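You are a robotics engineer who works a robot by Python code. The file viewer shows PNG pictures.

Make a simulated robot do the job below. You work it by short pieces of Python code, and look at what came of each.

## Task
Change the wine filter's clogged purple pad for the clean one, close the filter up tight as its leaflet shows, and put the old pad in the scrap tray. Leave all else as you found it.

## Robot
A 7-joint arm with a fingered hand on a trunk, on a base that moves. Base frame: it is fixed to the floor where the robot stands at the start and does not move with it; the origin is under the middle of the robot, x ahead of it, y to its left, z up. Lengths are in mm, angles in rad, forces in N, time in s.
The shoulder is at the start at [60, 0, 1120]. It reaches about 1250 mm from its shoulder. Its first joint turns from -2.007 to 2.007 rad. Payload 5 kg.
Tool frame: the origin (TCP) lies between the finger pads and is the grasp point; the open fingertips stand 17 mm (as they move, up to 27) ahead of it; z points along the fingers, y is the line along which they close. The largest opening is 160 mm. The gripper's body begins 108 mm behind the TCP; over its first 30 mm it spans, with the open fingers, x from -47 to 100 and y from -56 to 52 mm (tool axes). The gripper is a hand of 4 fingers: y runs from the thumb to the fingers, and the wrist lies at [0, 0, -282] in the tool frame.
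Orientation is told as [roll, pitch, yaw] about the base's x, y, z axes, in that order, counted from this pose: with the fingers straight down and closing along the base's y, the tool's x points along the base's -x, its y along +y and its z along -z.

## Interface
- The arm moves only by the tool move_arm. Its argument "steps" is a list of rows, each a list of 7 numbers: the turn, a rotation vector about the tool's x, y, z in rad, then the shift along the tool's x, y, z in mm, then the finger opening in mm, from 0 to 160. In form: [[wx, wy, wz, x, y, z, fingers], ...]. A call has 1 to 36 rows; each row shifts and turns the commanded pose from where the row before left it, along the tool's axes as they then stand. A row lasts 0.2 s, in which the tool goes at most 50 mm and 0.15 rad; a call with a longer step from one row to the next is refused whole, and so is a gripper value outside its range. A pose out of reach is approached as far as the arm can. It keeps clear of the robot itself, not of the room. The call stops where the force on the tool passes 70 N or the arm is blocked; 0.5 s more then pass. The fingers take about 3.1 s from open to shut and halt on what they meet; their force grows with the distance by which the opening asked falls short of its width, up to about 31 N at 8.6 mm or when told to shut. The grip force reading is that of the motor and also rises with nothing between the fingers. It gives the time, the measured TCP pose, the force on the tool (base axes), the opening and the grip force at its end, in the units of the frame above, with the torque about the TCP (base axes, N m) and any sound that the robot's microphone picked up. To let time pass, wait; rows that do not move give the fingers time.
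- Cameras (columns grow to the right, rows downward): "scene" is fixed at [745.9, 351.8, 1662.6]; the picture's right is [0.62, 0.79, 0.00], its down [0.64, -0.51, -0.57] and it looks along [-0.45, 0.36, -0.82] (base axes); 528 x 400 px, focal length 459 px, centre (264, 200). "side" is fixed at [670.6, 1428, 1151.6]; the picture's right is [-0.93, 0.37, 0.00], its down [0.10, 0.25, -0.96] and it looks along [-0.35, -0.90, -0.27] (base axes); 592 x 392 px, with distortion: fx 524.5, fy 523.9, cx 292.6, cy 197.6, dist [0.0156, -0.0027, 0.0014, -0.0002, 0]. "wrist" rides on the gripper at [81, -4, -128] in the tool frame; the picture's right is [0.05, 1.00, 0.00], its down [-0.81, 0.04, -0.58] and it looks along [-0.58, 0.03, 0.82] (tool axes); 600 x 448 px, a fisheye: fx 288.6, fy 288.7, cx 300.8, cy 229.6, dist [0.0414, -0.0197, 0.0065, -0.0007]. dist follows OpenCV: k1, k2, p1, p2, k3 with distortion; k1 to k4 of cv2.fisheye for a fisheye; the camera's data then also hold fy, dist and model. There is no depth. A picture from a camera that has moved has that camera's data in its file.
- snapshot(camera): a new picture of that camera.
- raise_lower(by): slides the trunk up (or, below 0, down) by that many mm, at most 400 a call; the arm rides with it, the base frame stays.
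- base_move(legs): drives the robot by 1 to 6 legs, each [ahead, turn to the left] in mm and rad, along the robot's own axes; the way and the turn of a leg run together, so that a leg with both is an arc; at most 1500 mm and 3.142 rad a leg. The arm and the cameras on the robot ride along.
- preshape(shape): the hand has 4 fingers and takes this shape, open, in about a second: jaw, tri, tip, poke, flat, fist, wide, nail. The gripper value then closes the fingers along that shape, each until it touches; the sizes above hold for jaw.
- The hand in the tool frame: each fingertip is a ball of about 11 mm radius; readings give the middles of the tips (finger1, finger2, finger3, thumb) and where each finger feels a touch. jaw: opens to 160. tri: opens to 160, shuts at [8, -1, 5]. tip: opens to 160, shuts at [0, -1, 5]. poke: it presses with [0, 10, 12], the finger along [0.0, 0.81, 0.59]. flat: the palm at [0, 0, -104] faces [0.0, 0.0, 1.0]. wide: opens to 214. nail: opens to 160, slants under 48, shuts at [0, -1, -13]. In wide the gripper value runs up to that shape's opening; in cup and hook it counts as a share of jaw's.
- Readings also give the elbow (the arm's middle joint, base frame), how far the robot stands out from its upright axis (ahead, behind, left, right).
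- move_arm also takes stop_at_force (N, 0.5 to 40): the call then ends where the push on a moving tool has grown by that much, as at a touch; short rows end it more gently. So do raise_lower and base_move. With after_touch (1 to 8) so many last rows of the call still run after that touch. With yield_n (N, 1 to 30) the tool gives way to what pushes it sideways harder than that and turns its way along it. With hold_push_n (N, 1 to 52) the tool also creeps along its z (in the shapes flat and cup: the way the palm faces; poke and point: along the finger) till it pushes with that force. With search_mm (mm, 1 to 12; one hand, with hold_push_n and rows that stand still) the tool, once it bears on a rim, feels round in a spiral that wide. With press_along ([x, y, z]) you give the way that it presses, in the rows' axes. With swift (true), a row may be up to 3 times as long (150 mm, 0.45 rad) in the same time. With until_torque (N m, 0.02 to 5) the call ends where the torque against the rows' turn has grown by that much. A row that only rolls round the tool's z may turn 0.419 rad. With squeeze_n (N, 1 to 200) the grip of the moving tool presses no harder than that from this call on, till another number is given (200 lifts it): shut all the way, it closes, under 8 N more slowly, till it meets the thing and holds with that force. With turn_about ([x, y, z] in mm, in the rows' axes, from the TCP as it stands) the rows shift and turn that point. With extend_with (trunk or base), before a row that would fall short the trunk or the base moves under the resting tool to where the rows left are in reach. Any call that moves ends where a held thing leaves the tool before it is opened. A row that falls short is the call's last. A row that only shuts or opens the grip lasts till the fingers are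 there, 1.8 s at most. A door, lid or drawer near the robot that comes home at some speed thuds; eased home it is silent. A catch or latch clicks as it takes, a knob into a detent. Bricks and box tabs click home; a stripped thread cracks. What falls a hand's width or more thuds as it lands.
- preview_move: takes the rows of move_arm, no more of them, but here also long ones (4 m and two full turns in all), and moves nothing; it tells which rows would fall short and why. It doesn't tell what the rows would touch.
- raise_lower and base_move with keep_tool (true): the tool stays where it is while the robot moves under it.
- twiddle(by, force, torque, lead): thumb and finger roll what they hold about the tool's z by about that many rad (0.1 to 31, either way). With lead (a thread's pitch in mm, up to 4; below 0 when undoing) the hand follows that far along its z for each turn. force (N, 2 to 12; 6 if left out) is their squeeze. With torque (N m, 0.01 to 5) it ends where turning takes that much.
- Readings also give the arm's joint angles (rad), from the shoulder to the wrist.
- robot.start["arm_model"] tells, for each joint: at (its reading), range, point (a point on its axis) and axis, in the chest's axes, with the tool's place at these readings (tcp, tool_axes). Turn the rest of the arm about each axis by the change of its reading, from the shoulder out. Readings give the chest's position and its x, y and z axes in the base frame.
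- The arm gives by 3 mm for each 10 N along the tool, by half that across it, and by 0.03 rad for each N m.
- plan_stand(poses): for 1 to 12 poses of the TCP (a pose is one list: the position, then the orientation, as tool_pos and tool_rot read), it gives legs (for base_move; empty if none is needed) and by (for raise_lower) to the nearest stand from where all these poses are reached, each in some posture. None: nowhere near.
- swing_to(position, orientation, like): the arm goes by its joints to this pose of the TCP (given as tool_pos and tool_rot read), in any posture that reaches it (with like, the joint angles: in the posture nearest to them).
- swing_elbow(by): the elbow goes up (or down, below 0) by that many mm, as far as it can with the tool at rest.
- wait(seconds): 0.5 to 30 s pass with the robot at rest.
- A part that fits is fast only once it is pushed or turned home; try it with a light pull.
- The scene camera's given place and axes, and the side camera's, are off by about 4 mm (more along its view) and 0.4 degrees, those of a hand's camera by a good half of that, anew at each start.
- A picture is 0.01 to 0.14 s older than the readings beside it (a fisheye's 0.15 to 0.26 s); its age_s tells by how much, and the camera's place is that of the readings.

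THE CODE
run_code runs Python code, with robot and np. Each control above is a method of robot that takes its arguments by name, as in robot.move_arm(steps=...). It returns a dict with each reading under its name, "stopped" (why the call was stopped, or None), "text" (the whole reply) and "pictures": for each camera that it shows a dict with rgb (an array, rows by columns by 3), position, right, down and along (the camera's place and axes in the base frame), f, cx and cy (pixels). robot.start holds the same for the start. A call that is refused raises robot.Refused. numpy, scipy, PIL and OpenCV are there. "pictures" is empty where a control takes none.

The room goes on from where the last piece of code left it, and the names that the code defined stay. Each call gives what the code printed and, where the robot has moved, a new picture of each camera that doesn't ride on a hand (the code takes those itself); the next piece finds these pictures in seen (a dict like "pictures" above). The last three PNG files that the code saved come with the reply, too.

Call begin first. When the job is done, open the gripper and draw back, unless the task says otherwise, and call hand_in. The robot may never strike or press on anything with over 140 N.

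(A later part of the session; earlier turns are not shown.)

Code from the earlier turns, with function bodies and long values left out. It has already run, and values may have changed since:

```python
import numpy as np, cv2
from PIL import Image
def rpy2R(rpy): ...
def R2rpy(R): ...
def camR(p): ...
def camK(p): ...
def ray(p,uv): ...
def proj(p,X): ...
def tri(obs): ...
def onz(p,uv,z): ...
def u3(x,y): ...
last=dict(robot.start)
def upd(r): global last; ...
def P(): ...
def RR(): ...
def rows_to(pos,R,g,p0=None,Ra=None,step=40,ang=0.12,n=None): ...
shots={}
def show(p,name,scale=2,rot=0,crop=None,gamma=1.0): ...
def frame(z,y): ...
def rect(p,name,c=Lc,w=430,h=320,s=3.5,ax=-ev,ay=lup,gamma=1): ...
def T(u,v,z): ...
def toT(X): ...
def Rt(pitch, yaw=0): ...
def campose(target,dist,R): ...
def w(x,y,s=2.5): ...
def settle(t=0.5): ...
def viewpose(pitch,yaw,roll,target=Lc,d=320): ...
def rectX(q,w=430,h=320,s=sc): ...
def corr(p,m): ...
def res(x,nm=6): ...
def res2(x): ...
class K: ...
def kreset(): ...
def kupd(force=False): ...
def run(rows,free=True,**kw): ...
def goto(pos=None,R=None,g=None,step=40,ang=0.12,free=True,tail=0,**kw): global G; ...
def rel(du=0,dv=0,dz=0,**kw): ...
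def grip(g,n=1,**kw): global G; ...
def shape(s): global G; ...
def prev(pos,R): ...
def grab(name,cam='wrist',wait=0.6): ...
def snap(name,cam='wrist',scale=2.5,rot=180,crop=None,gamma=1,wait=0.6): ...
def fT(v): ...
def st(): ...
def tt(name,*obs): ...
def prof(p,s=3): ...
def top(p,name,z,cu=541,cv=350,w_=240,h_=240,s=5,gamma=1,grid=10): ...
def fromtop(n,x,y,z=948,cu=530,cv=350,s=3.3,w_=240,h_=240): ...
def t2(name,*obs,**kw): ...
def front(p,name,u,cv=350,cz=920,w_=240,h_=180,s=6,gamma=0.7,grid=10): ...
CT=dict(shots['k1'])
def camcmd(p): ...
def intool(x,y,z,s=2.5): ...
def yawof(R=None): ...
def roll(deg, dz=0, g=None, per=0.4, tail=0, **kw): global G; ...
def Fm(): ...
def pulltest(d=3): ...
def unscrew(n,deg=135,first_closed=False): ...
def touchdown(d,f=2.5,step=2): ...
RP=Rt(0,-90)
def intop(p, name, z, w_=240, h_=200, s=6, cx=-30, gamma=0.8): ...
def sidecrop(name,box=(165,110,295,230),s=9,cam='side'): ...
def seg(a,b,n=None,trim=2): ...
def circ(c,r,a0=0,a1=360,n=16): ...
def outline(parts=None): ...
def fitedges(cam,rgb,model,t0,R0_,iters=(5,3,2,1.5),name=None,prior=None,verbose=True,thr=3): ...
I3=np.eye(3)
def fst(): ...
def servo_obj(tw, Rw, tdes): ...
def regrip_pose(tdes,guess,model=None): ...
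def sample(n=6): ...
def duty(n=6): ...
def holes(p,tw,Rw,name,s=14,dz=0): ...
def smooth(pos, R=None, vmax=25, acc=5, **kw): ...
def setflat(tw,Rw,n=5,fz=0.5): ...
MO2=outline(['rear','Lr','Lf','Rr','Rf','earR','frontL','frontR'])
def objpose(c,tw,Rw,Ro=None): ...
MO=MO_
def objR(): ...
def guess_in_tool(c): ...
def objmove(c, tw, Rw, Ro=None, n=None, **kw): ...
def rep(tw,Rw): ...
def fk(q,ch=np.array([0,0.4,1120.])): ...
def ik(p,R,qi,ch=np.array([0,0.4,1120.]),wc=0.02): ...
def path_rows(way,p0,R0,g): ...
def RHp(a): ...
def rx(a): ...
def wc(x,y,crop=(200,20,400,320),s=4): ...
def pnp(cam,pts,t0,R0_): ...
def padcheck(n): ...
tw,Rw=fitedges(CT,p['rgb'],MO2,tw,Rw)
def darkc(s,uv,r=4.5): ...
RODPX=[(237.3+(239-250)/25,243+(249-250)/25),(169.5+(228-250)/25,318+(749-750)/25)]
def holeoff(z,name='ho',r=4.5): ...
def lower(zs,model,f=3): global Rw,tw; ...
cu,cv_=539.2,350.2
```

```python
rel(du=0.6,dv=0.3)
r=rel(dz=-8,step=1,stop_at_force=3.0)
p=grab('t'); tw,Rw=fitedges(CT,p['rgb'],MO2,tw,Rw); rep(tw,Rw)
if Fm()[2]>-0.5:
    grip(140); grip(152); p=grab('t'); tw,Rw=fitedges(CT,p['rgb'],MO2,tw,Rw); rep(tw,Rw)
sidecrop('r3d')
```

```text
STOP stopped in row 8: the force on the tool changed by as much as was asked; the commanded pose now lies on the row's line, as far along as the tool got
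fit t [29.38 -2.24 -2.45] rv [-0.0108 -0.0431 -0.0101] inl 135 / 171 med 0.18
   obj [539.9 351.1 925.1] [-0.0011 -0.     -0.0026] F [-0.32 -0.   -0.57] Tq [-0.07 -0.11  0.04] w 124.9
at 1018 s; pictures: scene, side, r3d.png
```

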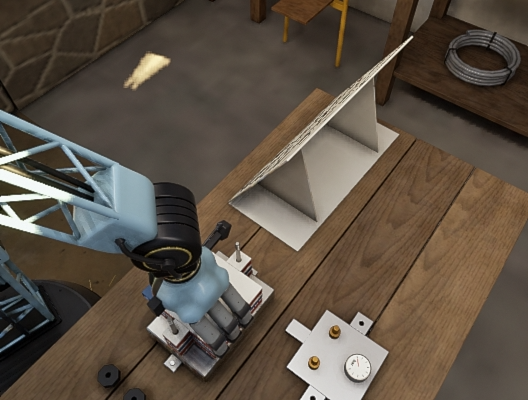

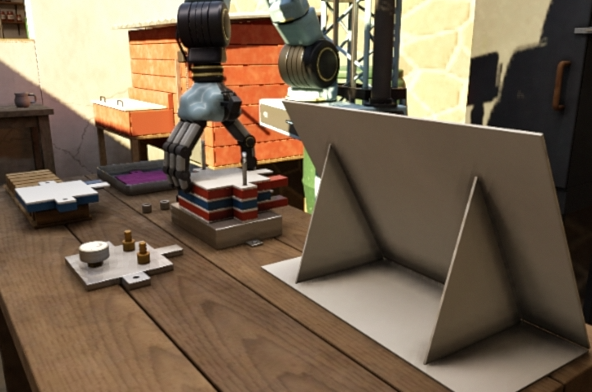

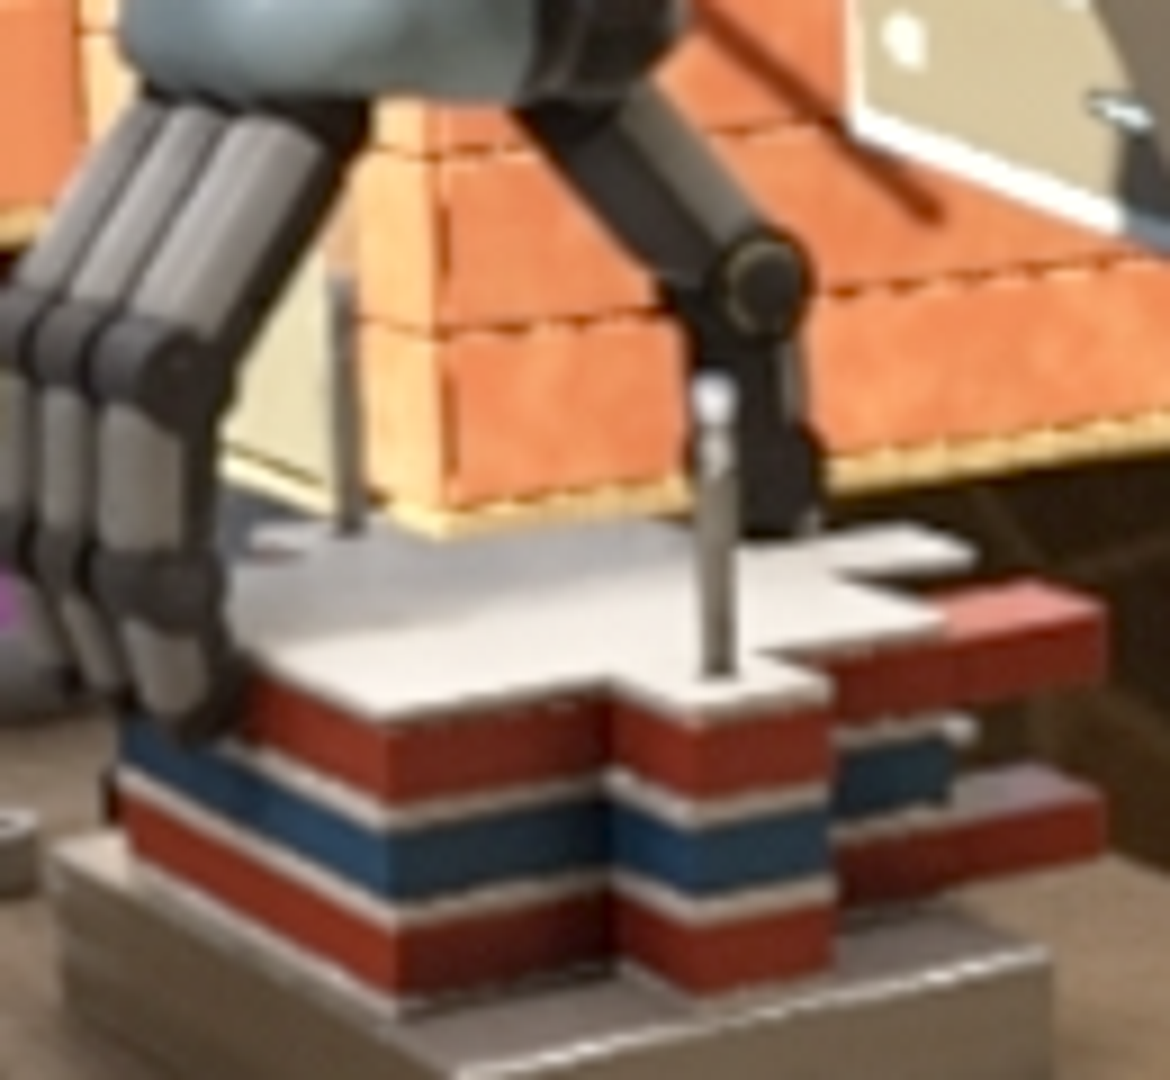

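```python
grip(140); grip(152); p=grab('t'); tw,Rw=fitedges(CT,p['rgb'],MO2,tw,Rw); rep(tw,Rw)
rel(dz=15,step=4,stop_at_force=4)
smooth(K.p+T(0,0,85),RP,vmax=30,acc=6)
snap('r4',wait=0.5)
smooth(T(788,118,1020),RP,vmax=40,acc=6)
smooth(T(788,118,930),RP,vmax=30,acc=6)
p=grab('t'); tw,Rw=fitedges(CT,p['rgb'],MO,guess_in_tool(T(787,89,880)),objR())
print(toT(K.p+K.R@tw))
tdes=np.array([-28,-1.2,-3.5])
pn,Rn=servo_obj(tw,Rw,tdes); goto(pn+T(0,0,22),Rn,step=10,stop_at_force=4)
tw,Rw=regrip_pose(tdes,tdes+[0,0,22],MO); st()
p=snap('b1',wait=0)
```

```text
fit t [28.89 -2.48 -1.5 ] rv [-0.0063 -0.0413 -0.0082] inl 141 / 171 med 0.12
   obj [539.6 350.6 924.2] [ 0.0035  0.0017 -0.0008] F [ 0.02 -0.   -0.08] Tq [ 0.    0.02 -0.01] w 152.4
fit t [-27.58   0.94  48.7 ] rv [ 0.0022 -0.0056  0.0063] inl 174 / 201 med 0.12
[788.   90.6 881.1]
fit t [-29.05  -1.54  20.13] rv [-0.0002 -0.0054 -0.0029] inl 186 / 201 med 0.11
fit t [-27.26  -0.04  -3.2 ] rv [ 0.0005 -0.0074 -0.0027] inl 165 / 201 med 0.2
t 1035.8 cmd [788.9 117.8 876.3] read [788.6 117.8 876.4] rpy [-0.002, -0.002, -1.336] F [-0.09  0.02  0.1 ] Tq [-0.02 -0.   -0.01] w 152.4 gf 0.1 {}
at 1036 s; pictures: scene, side, r4.png, b1.png
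```

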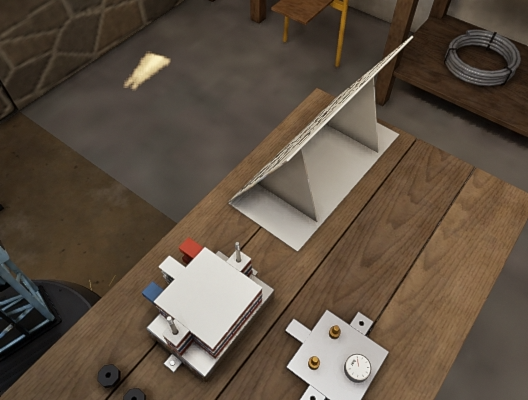

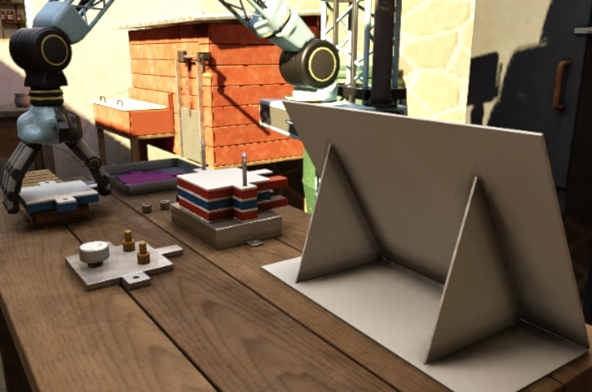

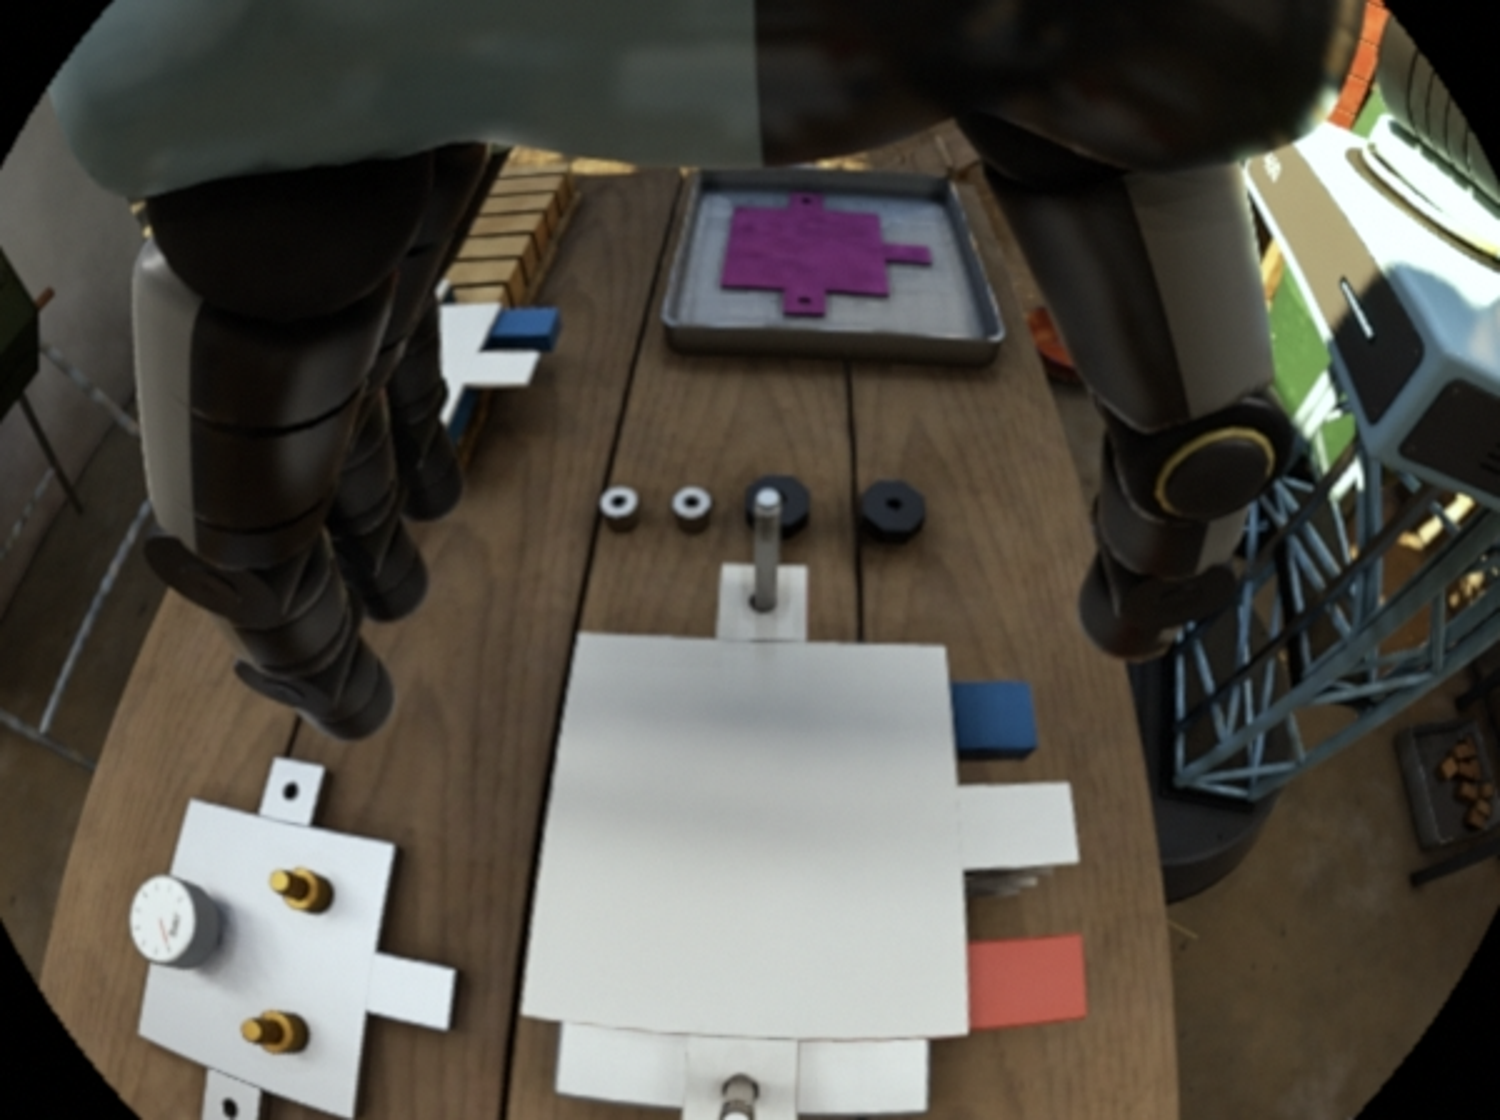

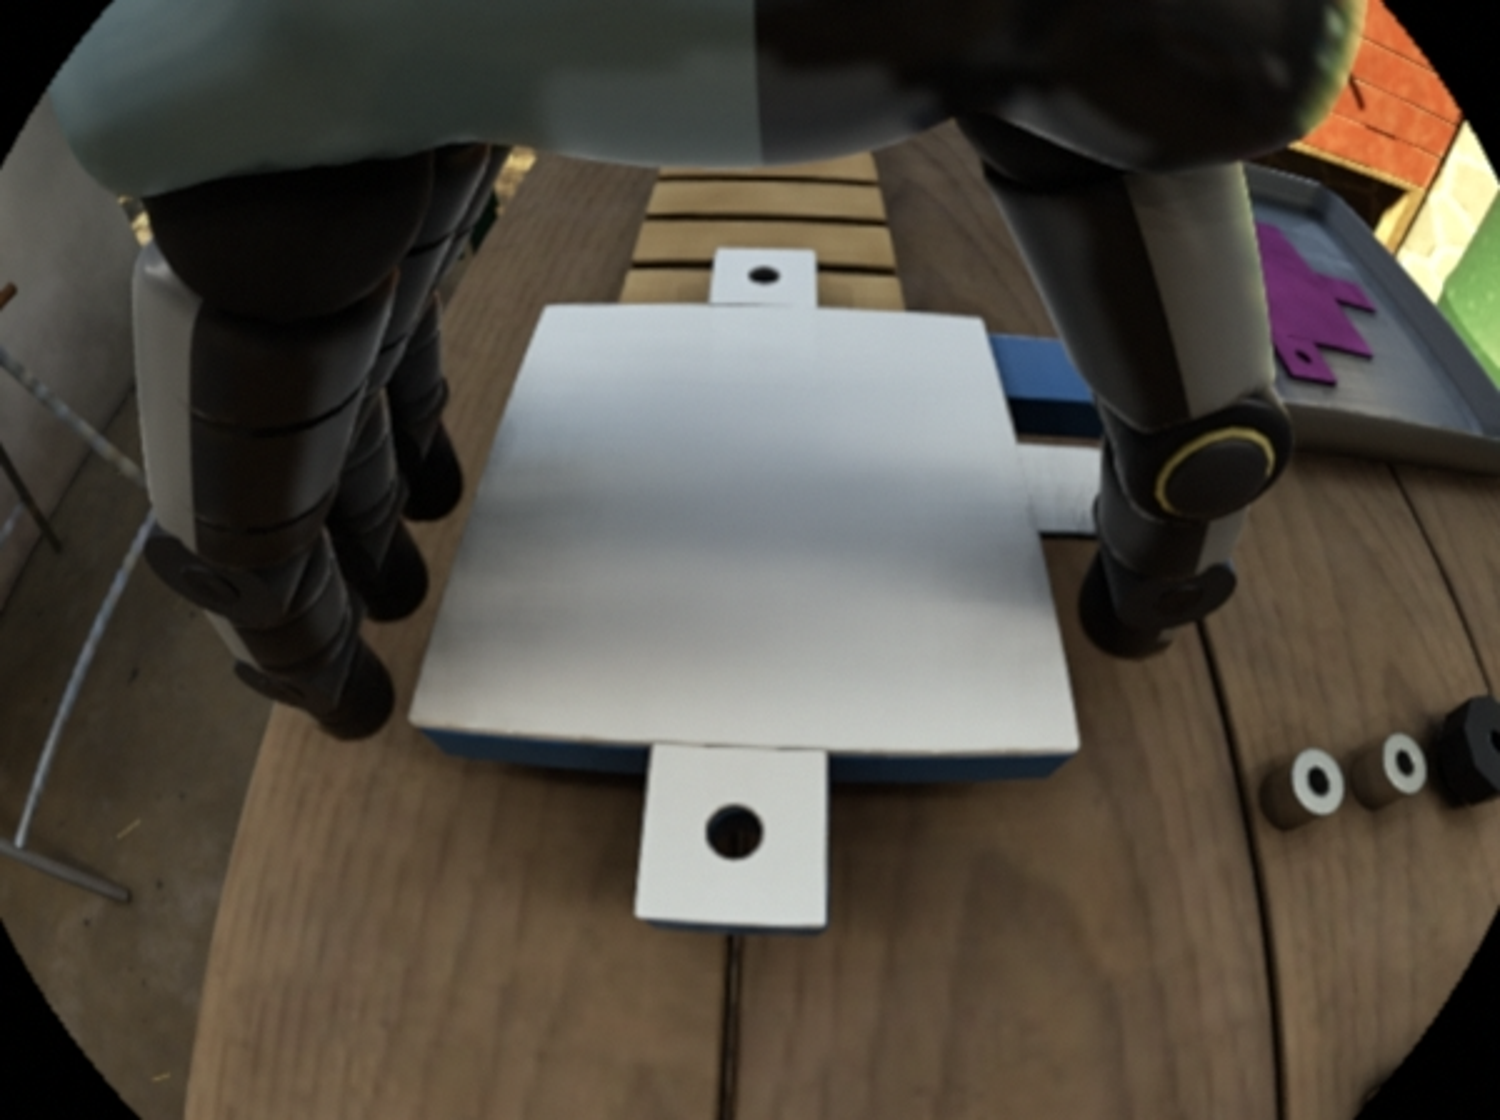

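```python
pn,Rn=servo_obj(tw,Rw,tdes); goto(pn,Rn)
grip(138); settle(0.5); grip(0,squeeze_n=15); settle(0.5); fst(); duty(4)
p=grab('t'); tw,Rw=fitedges(CT,p['rgb'],MO,tdes,I3)
r=rel(dz=8,step=2,stop_at_force=7)
p=grab('t'); tw,Rw=fitedges(CT,p['rgb'],MO,tw,Rw); rep(tw,Rw); duty(4)
settle(2); p=grab('t'); tw,Rw=fitedges(CT,p['rgb'],MO,tw,Rw); rep(tw,Rw)
holes(p,tw,Rw,'h')
```

```text
cmd 0 w 127.6 gf 14.9 F [-0.14  0.03  0.71] tips [[74.0, 7.2], [74.0, 5.0], [72.9, 7.6], [-76.7, 4.5]] touch [[64.6, 5.4], [65.3, 7.1], [65.2, 6.9], [-65.9, 3.2]]
touch [4, 4, 4, 4] Fz [0.8, 0.2, 0.6, 0.8] w 127.1 gf 15.3 tipsum 150.3
fit t [-28.03  -0.73  -3.92] rv [-0.0033 -0.0039  0.0177] inl 164 / 201 med 0.21
fit t [-27.98  -0.75  -3.41] rv [-0.0045  0.0095  0.0177] inl 164 / 201 med 0.21
   obj [789.8  90.3 886.9] [-0.004   0.0089  0.0198] F [-0.39  0.06 -2.21] Tq [ 0.06 -0.    0.01] w 127.2
touch [4, 4, 4, 4] Fz [-2.4, -1.4, -1.8, -2.8] w 127.2 gf 14.7 tipsum 150.3
fit t [-27.94  -0.74  -3.4 ] rv [-0.0047  0.0092  0.0176] inl 164 / 201 med 0.21
   obj [789.8  90.4 886.9] [-0.0041  0.0086  0.0197] F [ 0.03  0.4  -2.31] Tq [ 0.08 -0.03  0.  ] w 127.2
at 1047 s; pictures: scene, side, h.png
```

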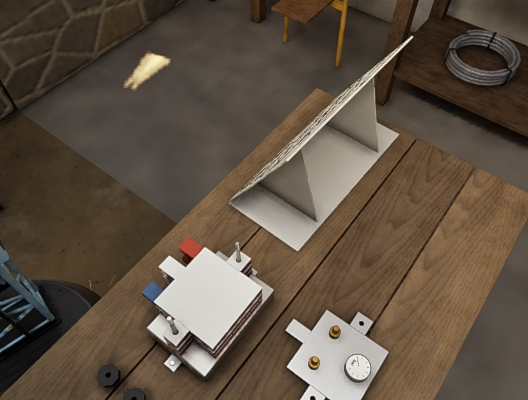

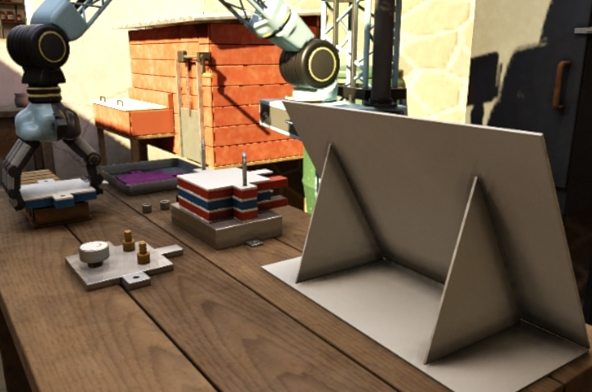

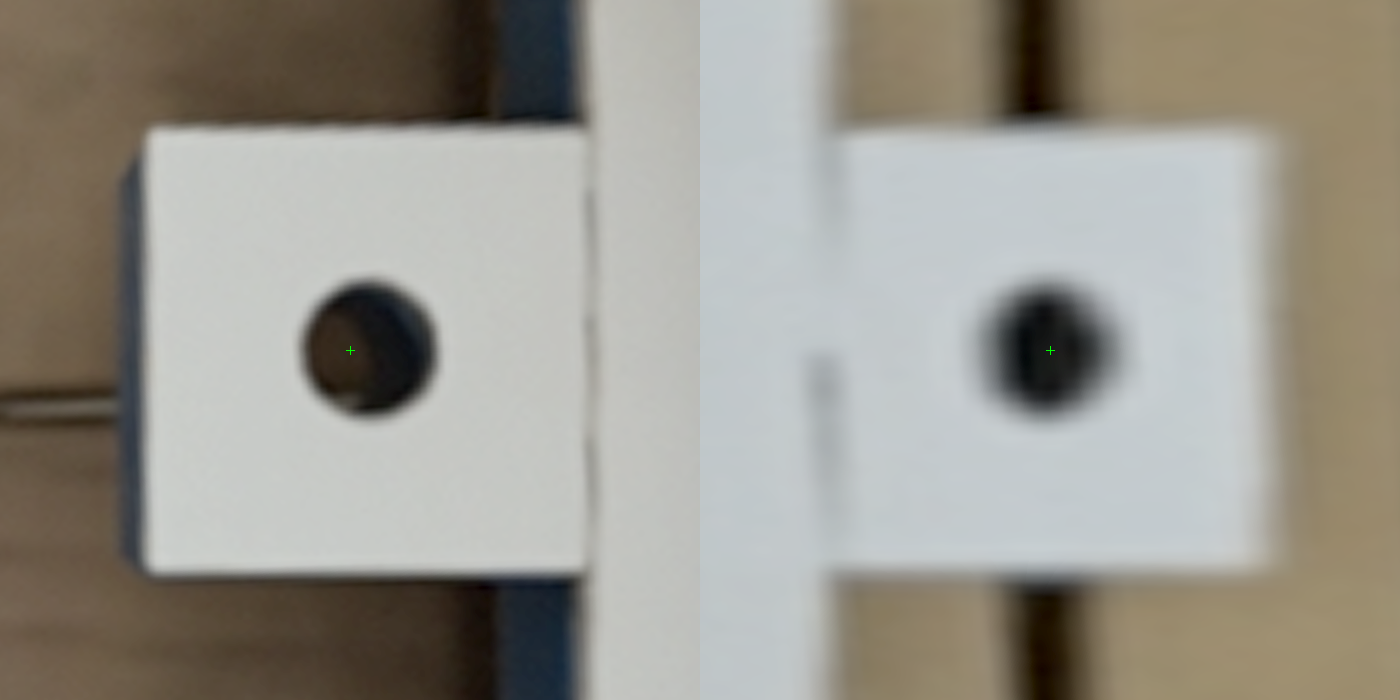

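```python
smooth(K.p+T(0,0,135),vmax=20,acc=3)
pn,Rn=objpose(T(539.4,350.6,1025),tw,Rw)
smooth(pn,Rn,vmax=30,acc=2.5)
p=grab('t'); tw,Rw=fitedges(CT,p['rgb'],MO,tw,Rw); rep(tw,Rw)
objmove(T(539.4,350.6,1006),tw,Rw,stop_at_force=3)
p=grab('b2'); tw,Rw=fitedges(CT,p['rgb'],MO,tw,Rw); rep(tw,Rw)
holes(p,tw,Rw,'h'); holeoff(1006); sidecrop('b2d')
```

```text
fit t [-28.08  -0.87  -3.06] rv [-0.003   0.0104  0.0174] inl 143 / 201 med 0.28
   obj [ 539.7  351.3 1024.3] [0.0014 0.0027 0.0009] F [-0.12  0.1  -2.09] Tq [ 0.1  -0.05  0.03] w 127.6
fit t [-27.98  -0.89  -3.18] rv [-0.0016  0.0112  0.0177] inl 126 / 201 med 0.26
   obj [ 539.3  350.7 1006.3] [0.001  0.0002 0.0007] F [-0.1  -0.03 -2.5 ] Tq [ 0.07 -0.05  0.02] w 127.6
hole - rod (u,v): left [15.3  1. ] right [ 1.8 -1.8]
at 1059 s; pictures: scene, side, h.png, ho.png, b2d.png
```

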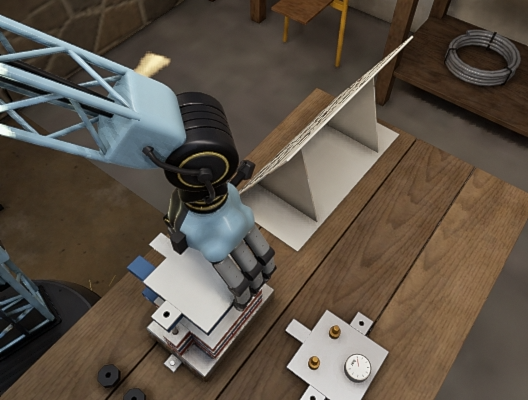

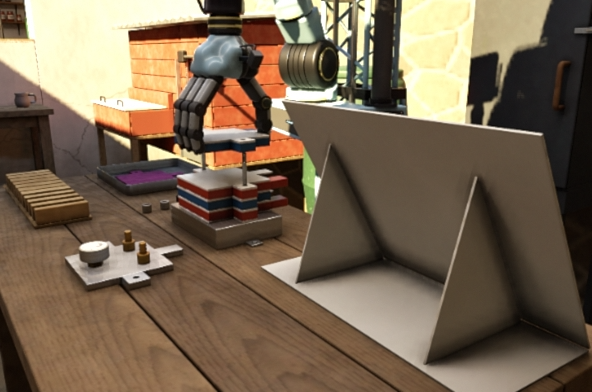

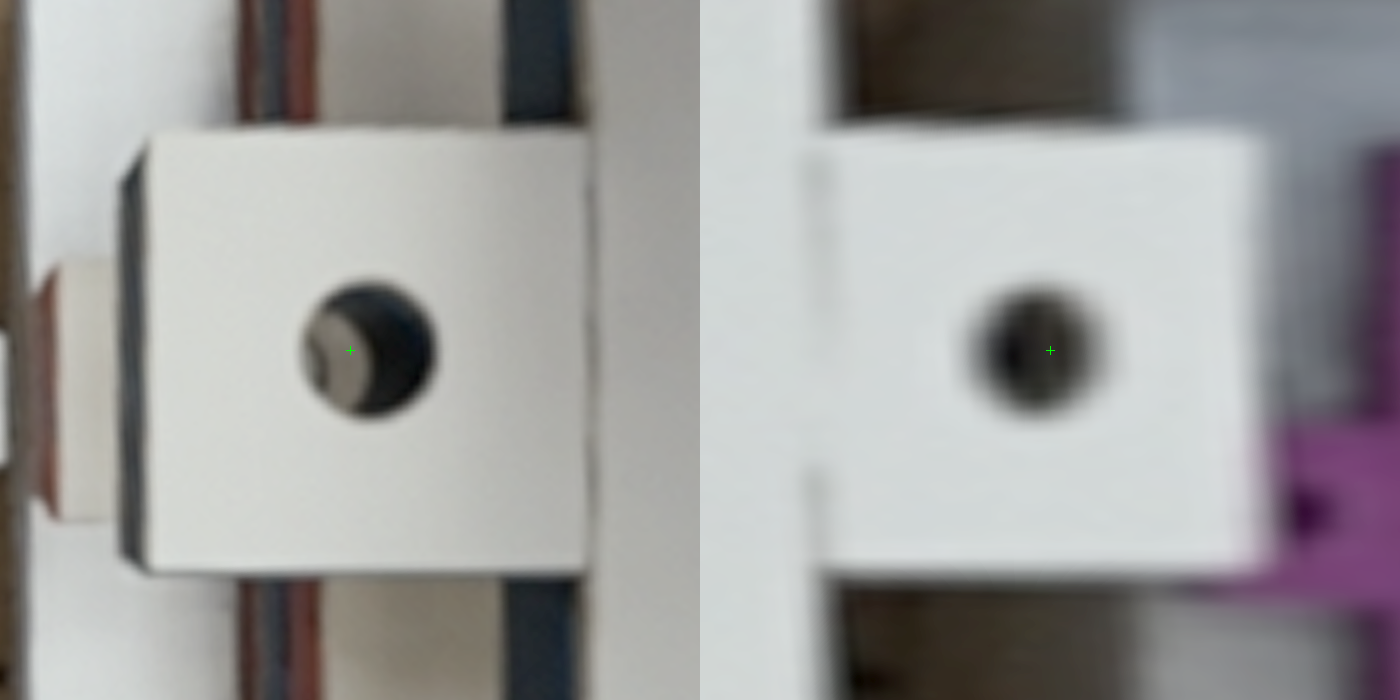

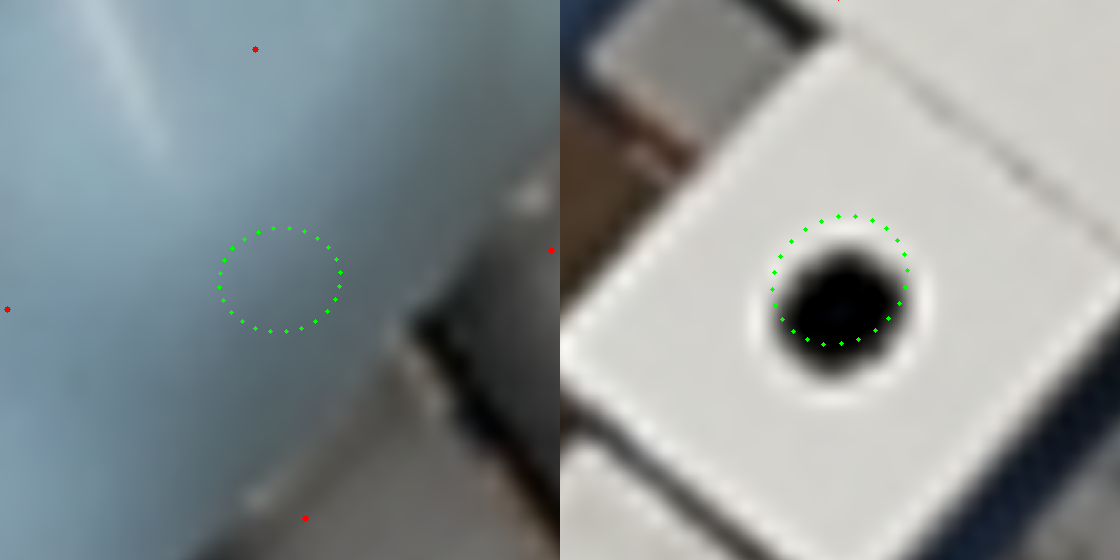

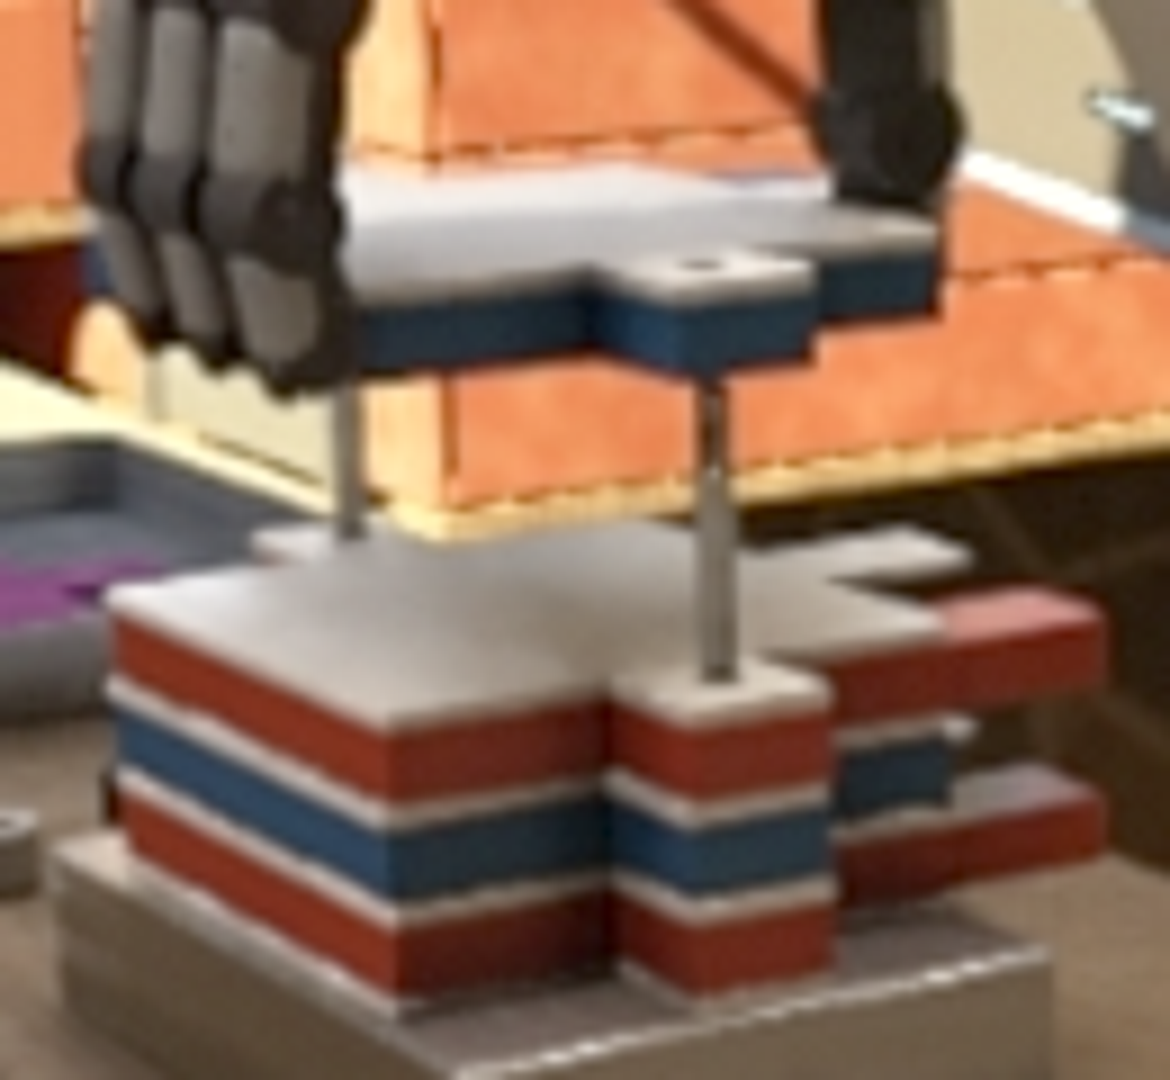

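```python
rel(du=-1.2,dv=1.3)
p=grab('b2'); holes(p,tw,Rw,'h0'); holeoff(1006,'ho0')
cu,cv_=toT(K.p+K.R@tw)[:2]
lower([1000,994,985],MO)
holeoff(toT(K.p+K.R@tw)[2]); holes(shots['t'],tw,Rw,'h')
```

```text
hole - rod (u,v): left [14.1  1.5] right [ 0.5 -0.9]
fit t [-28.88  -0.89  -2.82] rv [-0.0045  0.0165  0.0174] inl 138 / 201 med 0.22
   obj [ 537.9  351.1 1000.1] [-0.0028  0.005   0.0002] F [ 0.16  0.2  -1.81] Tq [0.08 0.01 0.02] w 127.6
fit t [-28.98  -0.91  -2.74] rv [-0.0051  0.0164  0.0176] inl 135 / 201 med 0.18
   obj [538.3 351.7 993.8] [0.0007 0.0003 0.0005] F [-0.04 -0.03 -2.08] Tq [ 0.06 -0.01 -0.02] w 127.6
fit t [-28.96  -0.92  -2.76] rv [-0.0057  0.0176  0.0177] inl 137 / 201 med 0.14
   obj [538.5 351.7 984.8] [0.0006 0.0015 0.0005] F [-0.1  -0.18 -2.32] Tq [ 0.06 -0.01 -0.01] w 127.6
hole - rod (u,v): left [16.2  3.2] right [1.7 0.2]
at 1065 s; pictures: scene, side, ho0.png, ho.png, h.png
```

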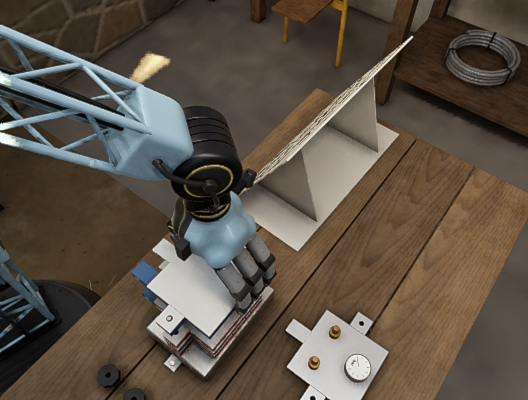

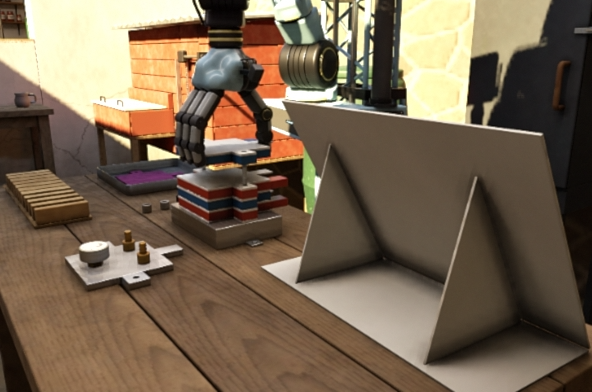

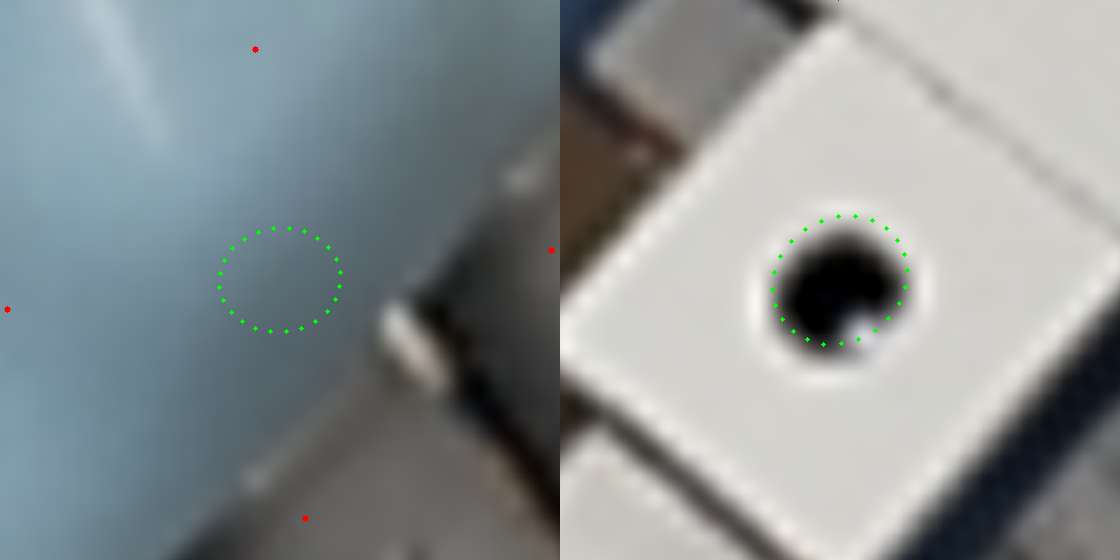

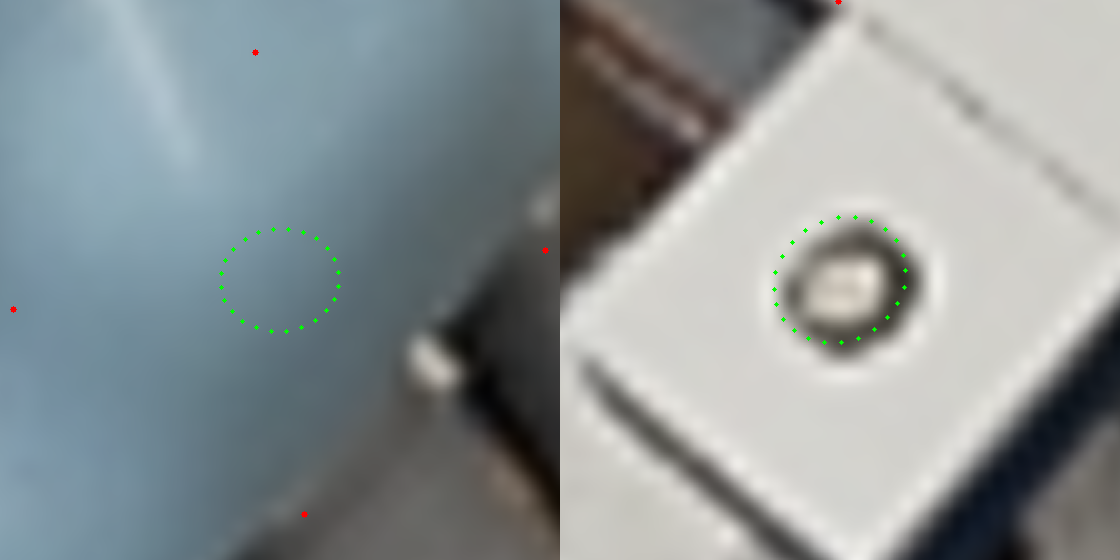

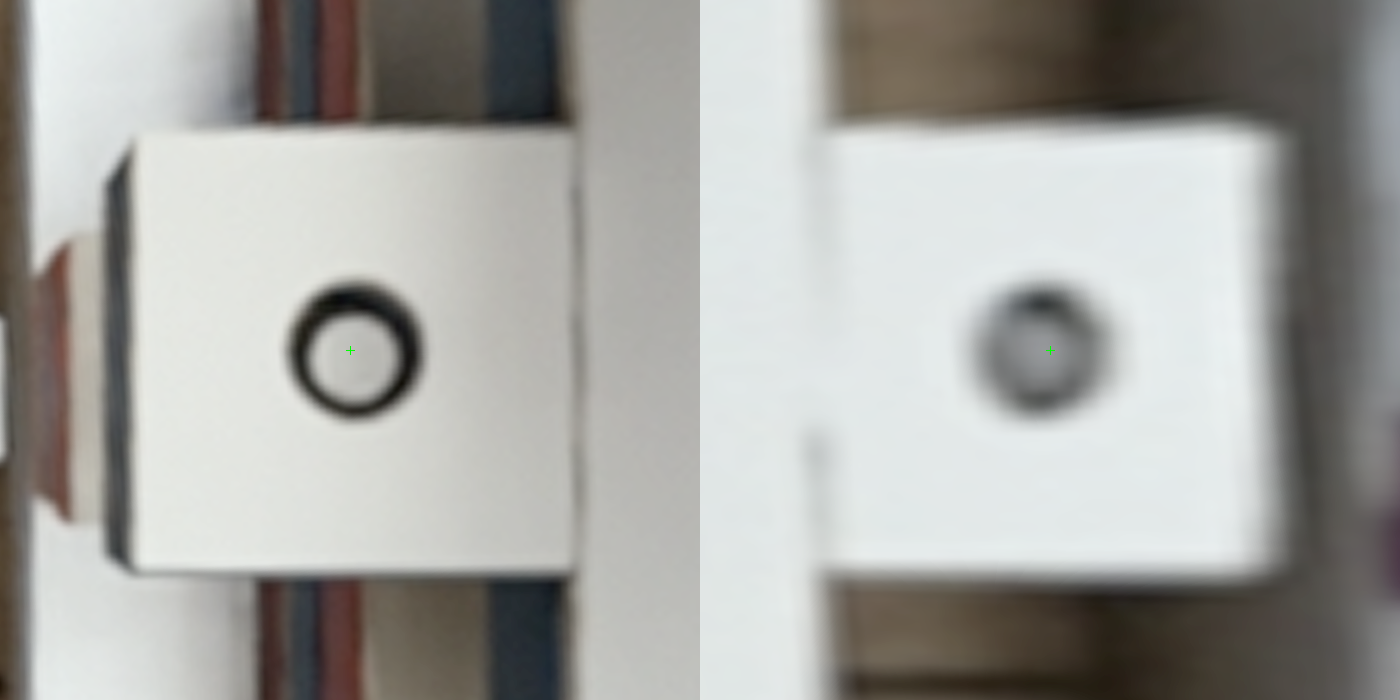

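```python
cu,cv_=538.3,351.5
lower([972,960,949],MO,f=3.5)
if not last['stopped']:
    r=rel(dz=-8,step=1,stop_at_force=3.0)
    p=grab('t'); tw,Rw=fitedges(CT,p['rgb'],MO,tw,Rw); rep(tw,Rw)
holes(shots['t'],tw,Rw,'h'); sidecrop('b3d')
```

```text
fit t [-27.91  -1.23  -3.04] rv [-0.0053  0.0158  0.0188] inl 151 / 201 med 0.19
   obj [538.  352.6 972.1] [-0.0005 -0.0028  0.0016] F [-0.27 -0.12 -2.75] Tq [ 0.07 -0.03  0.  ] w 126.9
fit t [-27.64  -1.19  -3.  ] rv [-0.0067  0.0225  0.0201] inl 148 / 201 med 0.18
   obj [538.5 351.7 960.1] [-0.0019  0.0061  0.0005] F [ 1.3   0.85 -2.16] Tq [ 0.06 -0.05 -0.1 ] w 126.9
fit t [-27.55  -1.15  -2.59] rv [-0.014   0.0557  0.0238] inl 160 / 201 med 0.2
   obj [538.5 351.8 948.9] [-0.007   0.034   0.0044] F [ 2.17  1.32 -0.69] Tq [ 0.1  -0.02 -0.15] w 126.8
STOP stopped in row 7: the force on the tool changed by as much as was asked; the commanded pose now lies on the row's line, as far along as the tool got
fit t [-28.49  -1.18  -2.97] rv [-0.0157  0.0337  0.0232] inl 142 / 201 med 0.11
   obj [538.9 348.9 946. ] [-0.0059  0.0096  0.004 ] F [ 0.58  2.02 -2.14] Tq [-0.01 -0.05 -0.08] w 126.8
at 1074 s; pictures: scene, side, h.png, b3d.png
```

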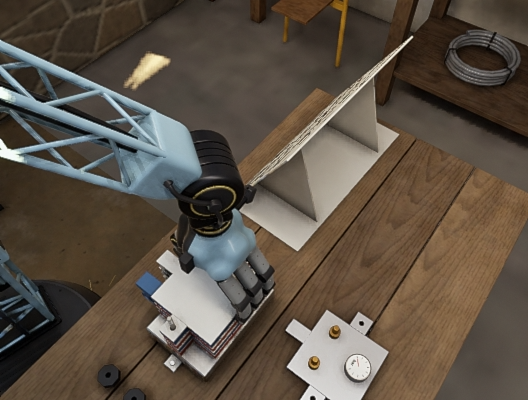

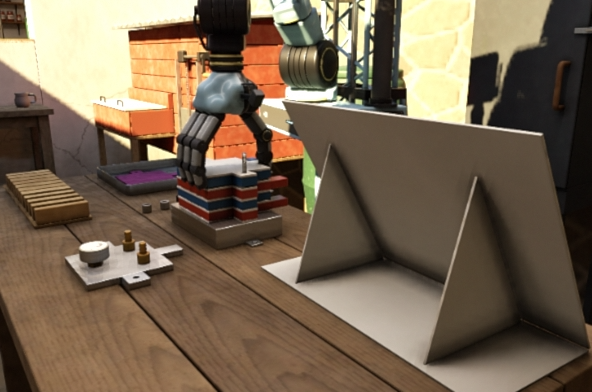

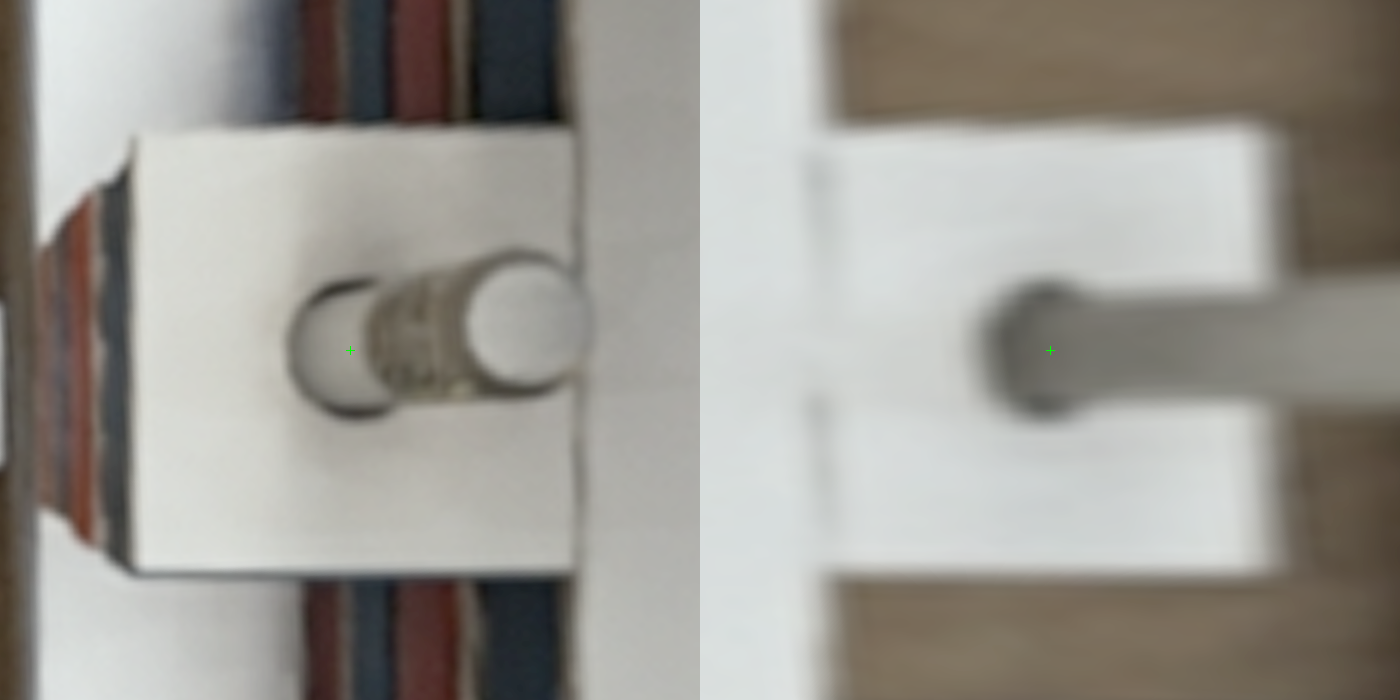

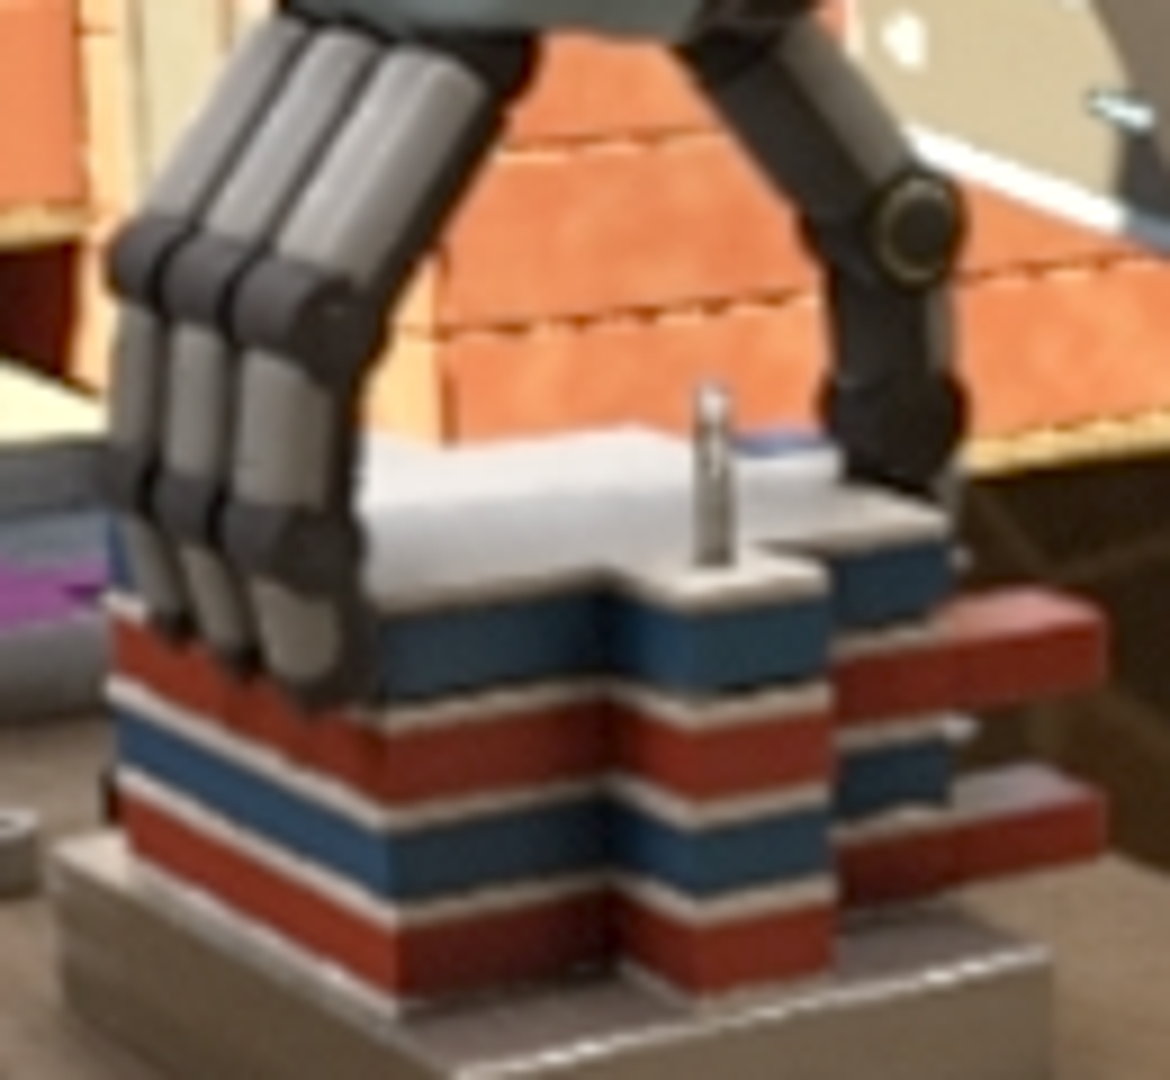

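```python
rel(dv=1.2,du=0.3,dz=-1.3,step=1,free=False); p=grab('t'); tw,Rw=fitedges(CT,p['rgb'],MO,tw,Rw); rep(tw,Rw)
grip(140); grip(152); p=grab('t'); tw,Rw=fitedges(CT,p['rgb'],MO,tw,Rw); rep(tw,Rw)
rel(dz=15,step=4,stop_at_force=4)
smooth(K.p+T(0,0,70),RP,vmax=30,acc=6)
p=snap('b4',wait=0.5); t_,R_=fitedges(CT,p['rgb'],MO,guess_in_tool(T(539,350.5,943.5)),objR()); rep(t_,R_)
sidecrop('b4d')
```

```text
fit t [-28.55  -1.26  -3.16] rv [-0.0147  0.0299  0.0227] inl 143 / 201 med 0.13
   obj [539.1 350.1 944.9] [-0.0049  0.0058  0.0035] F [-0.11 -0.25 -1.03] Tq [-0.07 -0.04 -0.04] w 126.7
fit t [-28.44  -1.37  -1.58] rv [-0.0095  0.0177  0.0199] inl 147 / 201 med 0.16
   obj [539.  350.1 943.3] [ 0.0002 -0.0064  0.0007] F [ 0.09  0.14 -0.03] Tq [ 0.01 -0.   -0.01] w 151.7
fit t [-27.44  -0.62  79.32] rv [ 0.0029 -0.0008  0.0014] inl 173 / 201 med 0.1
   obj [539.5 351.5 946.7] [ 0.0018 -0.0023  0.0002] F [-0.46 -0.33 -0.25] Tq [ 0.   -0.03  0.  ] w 151.9
at 1082 s; pictures: scene, side, b4.png, b4d.png
```

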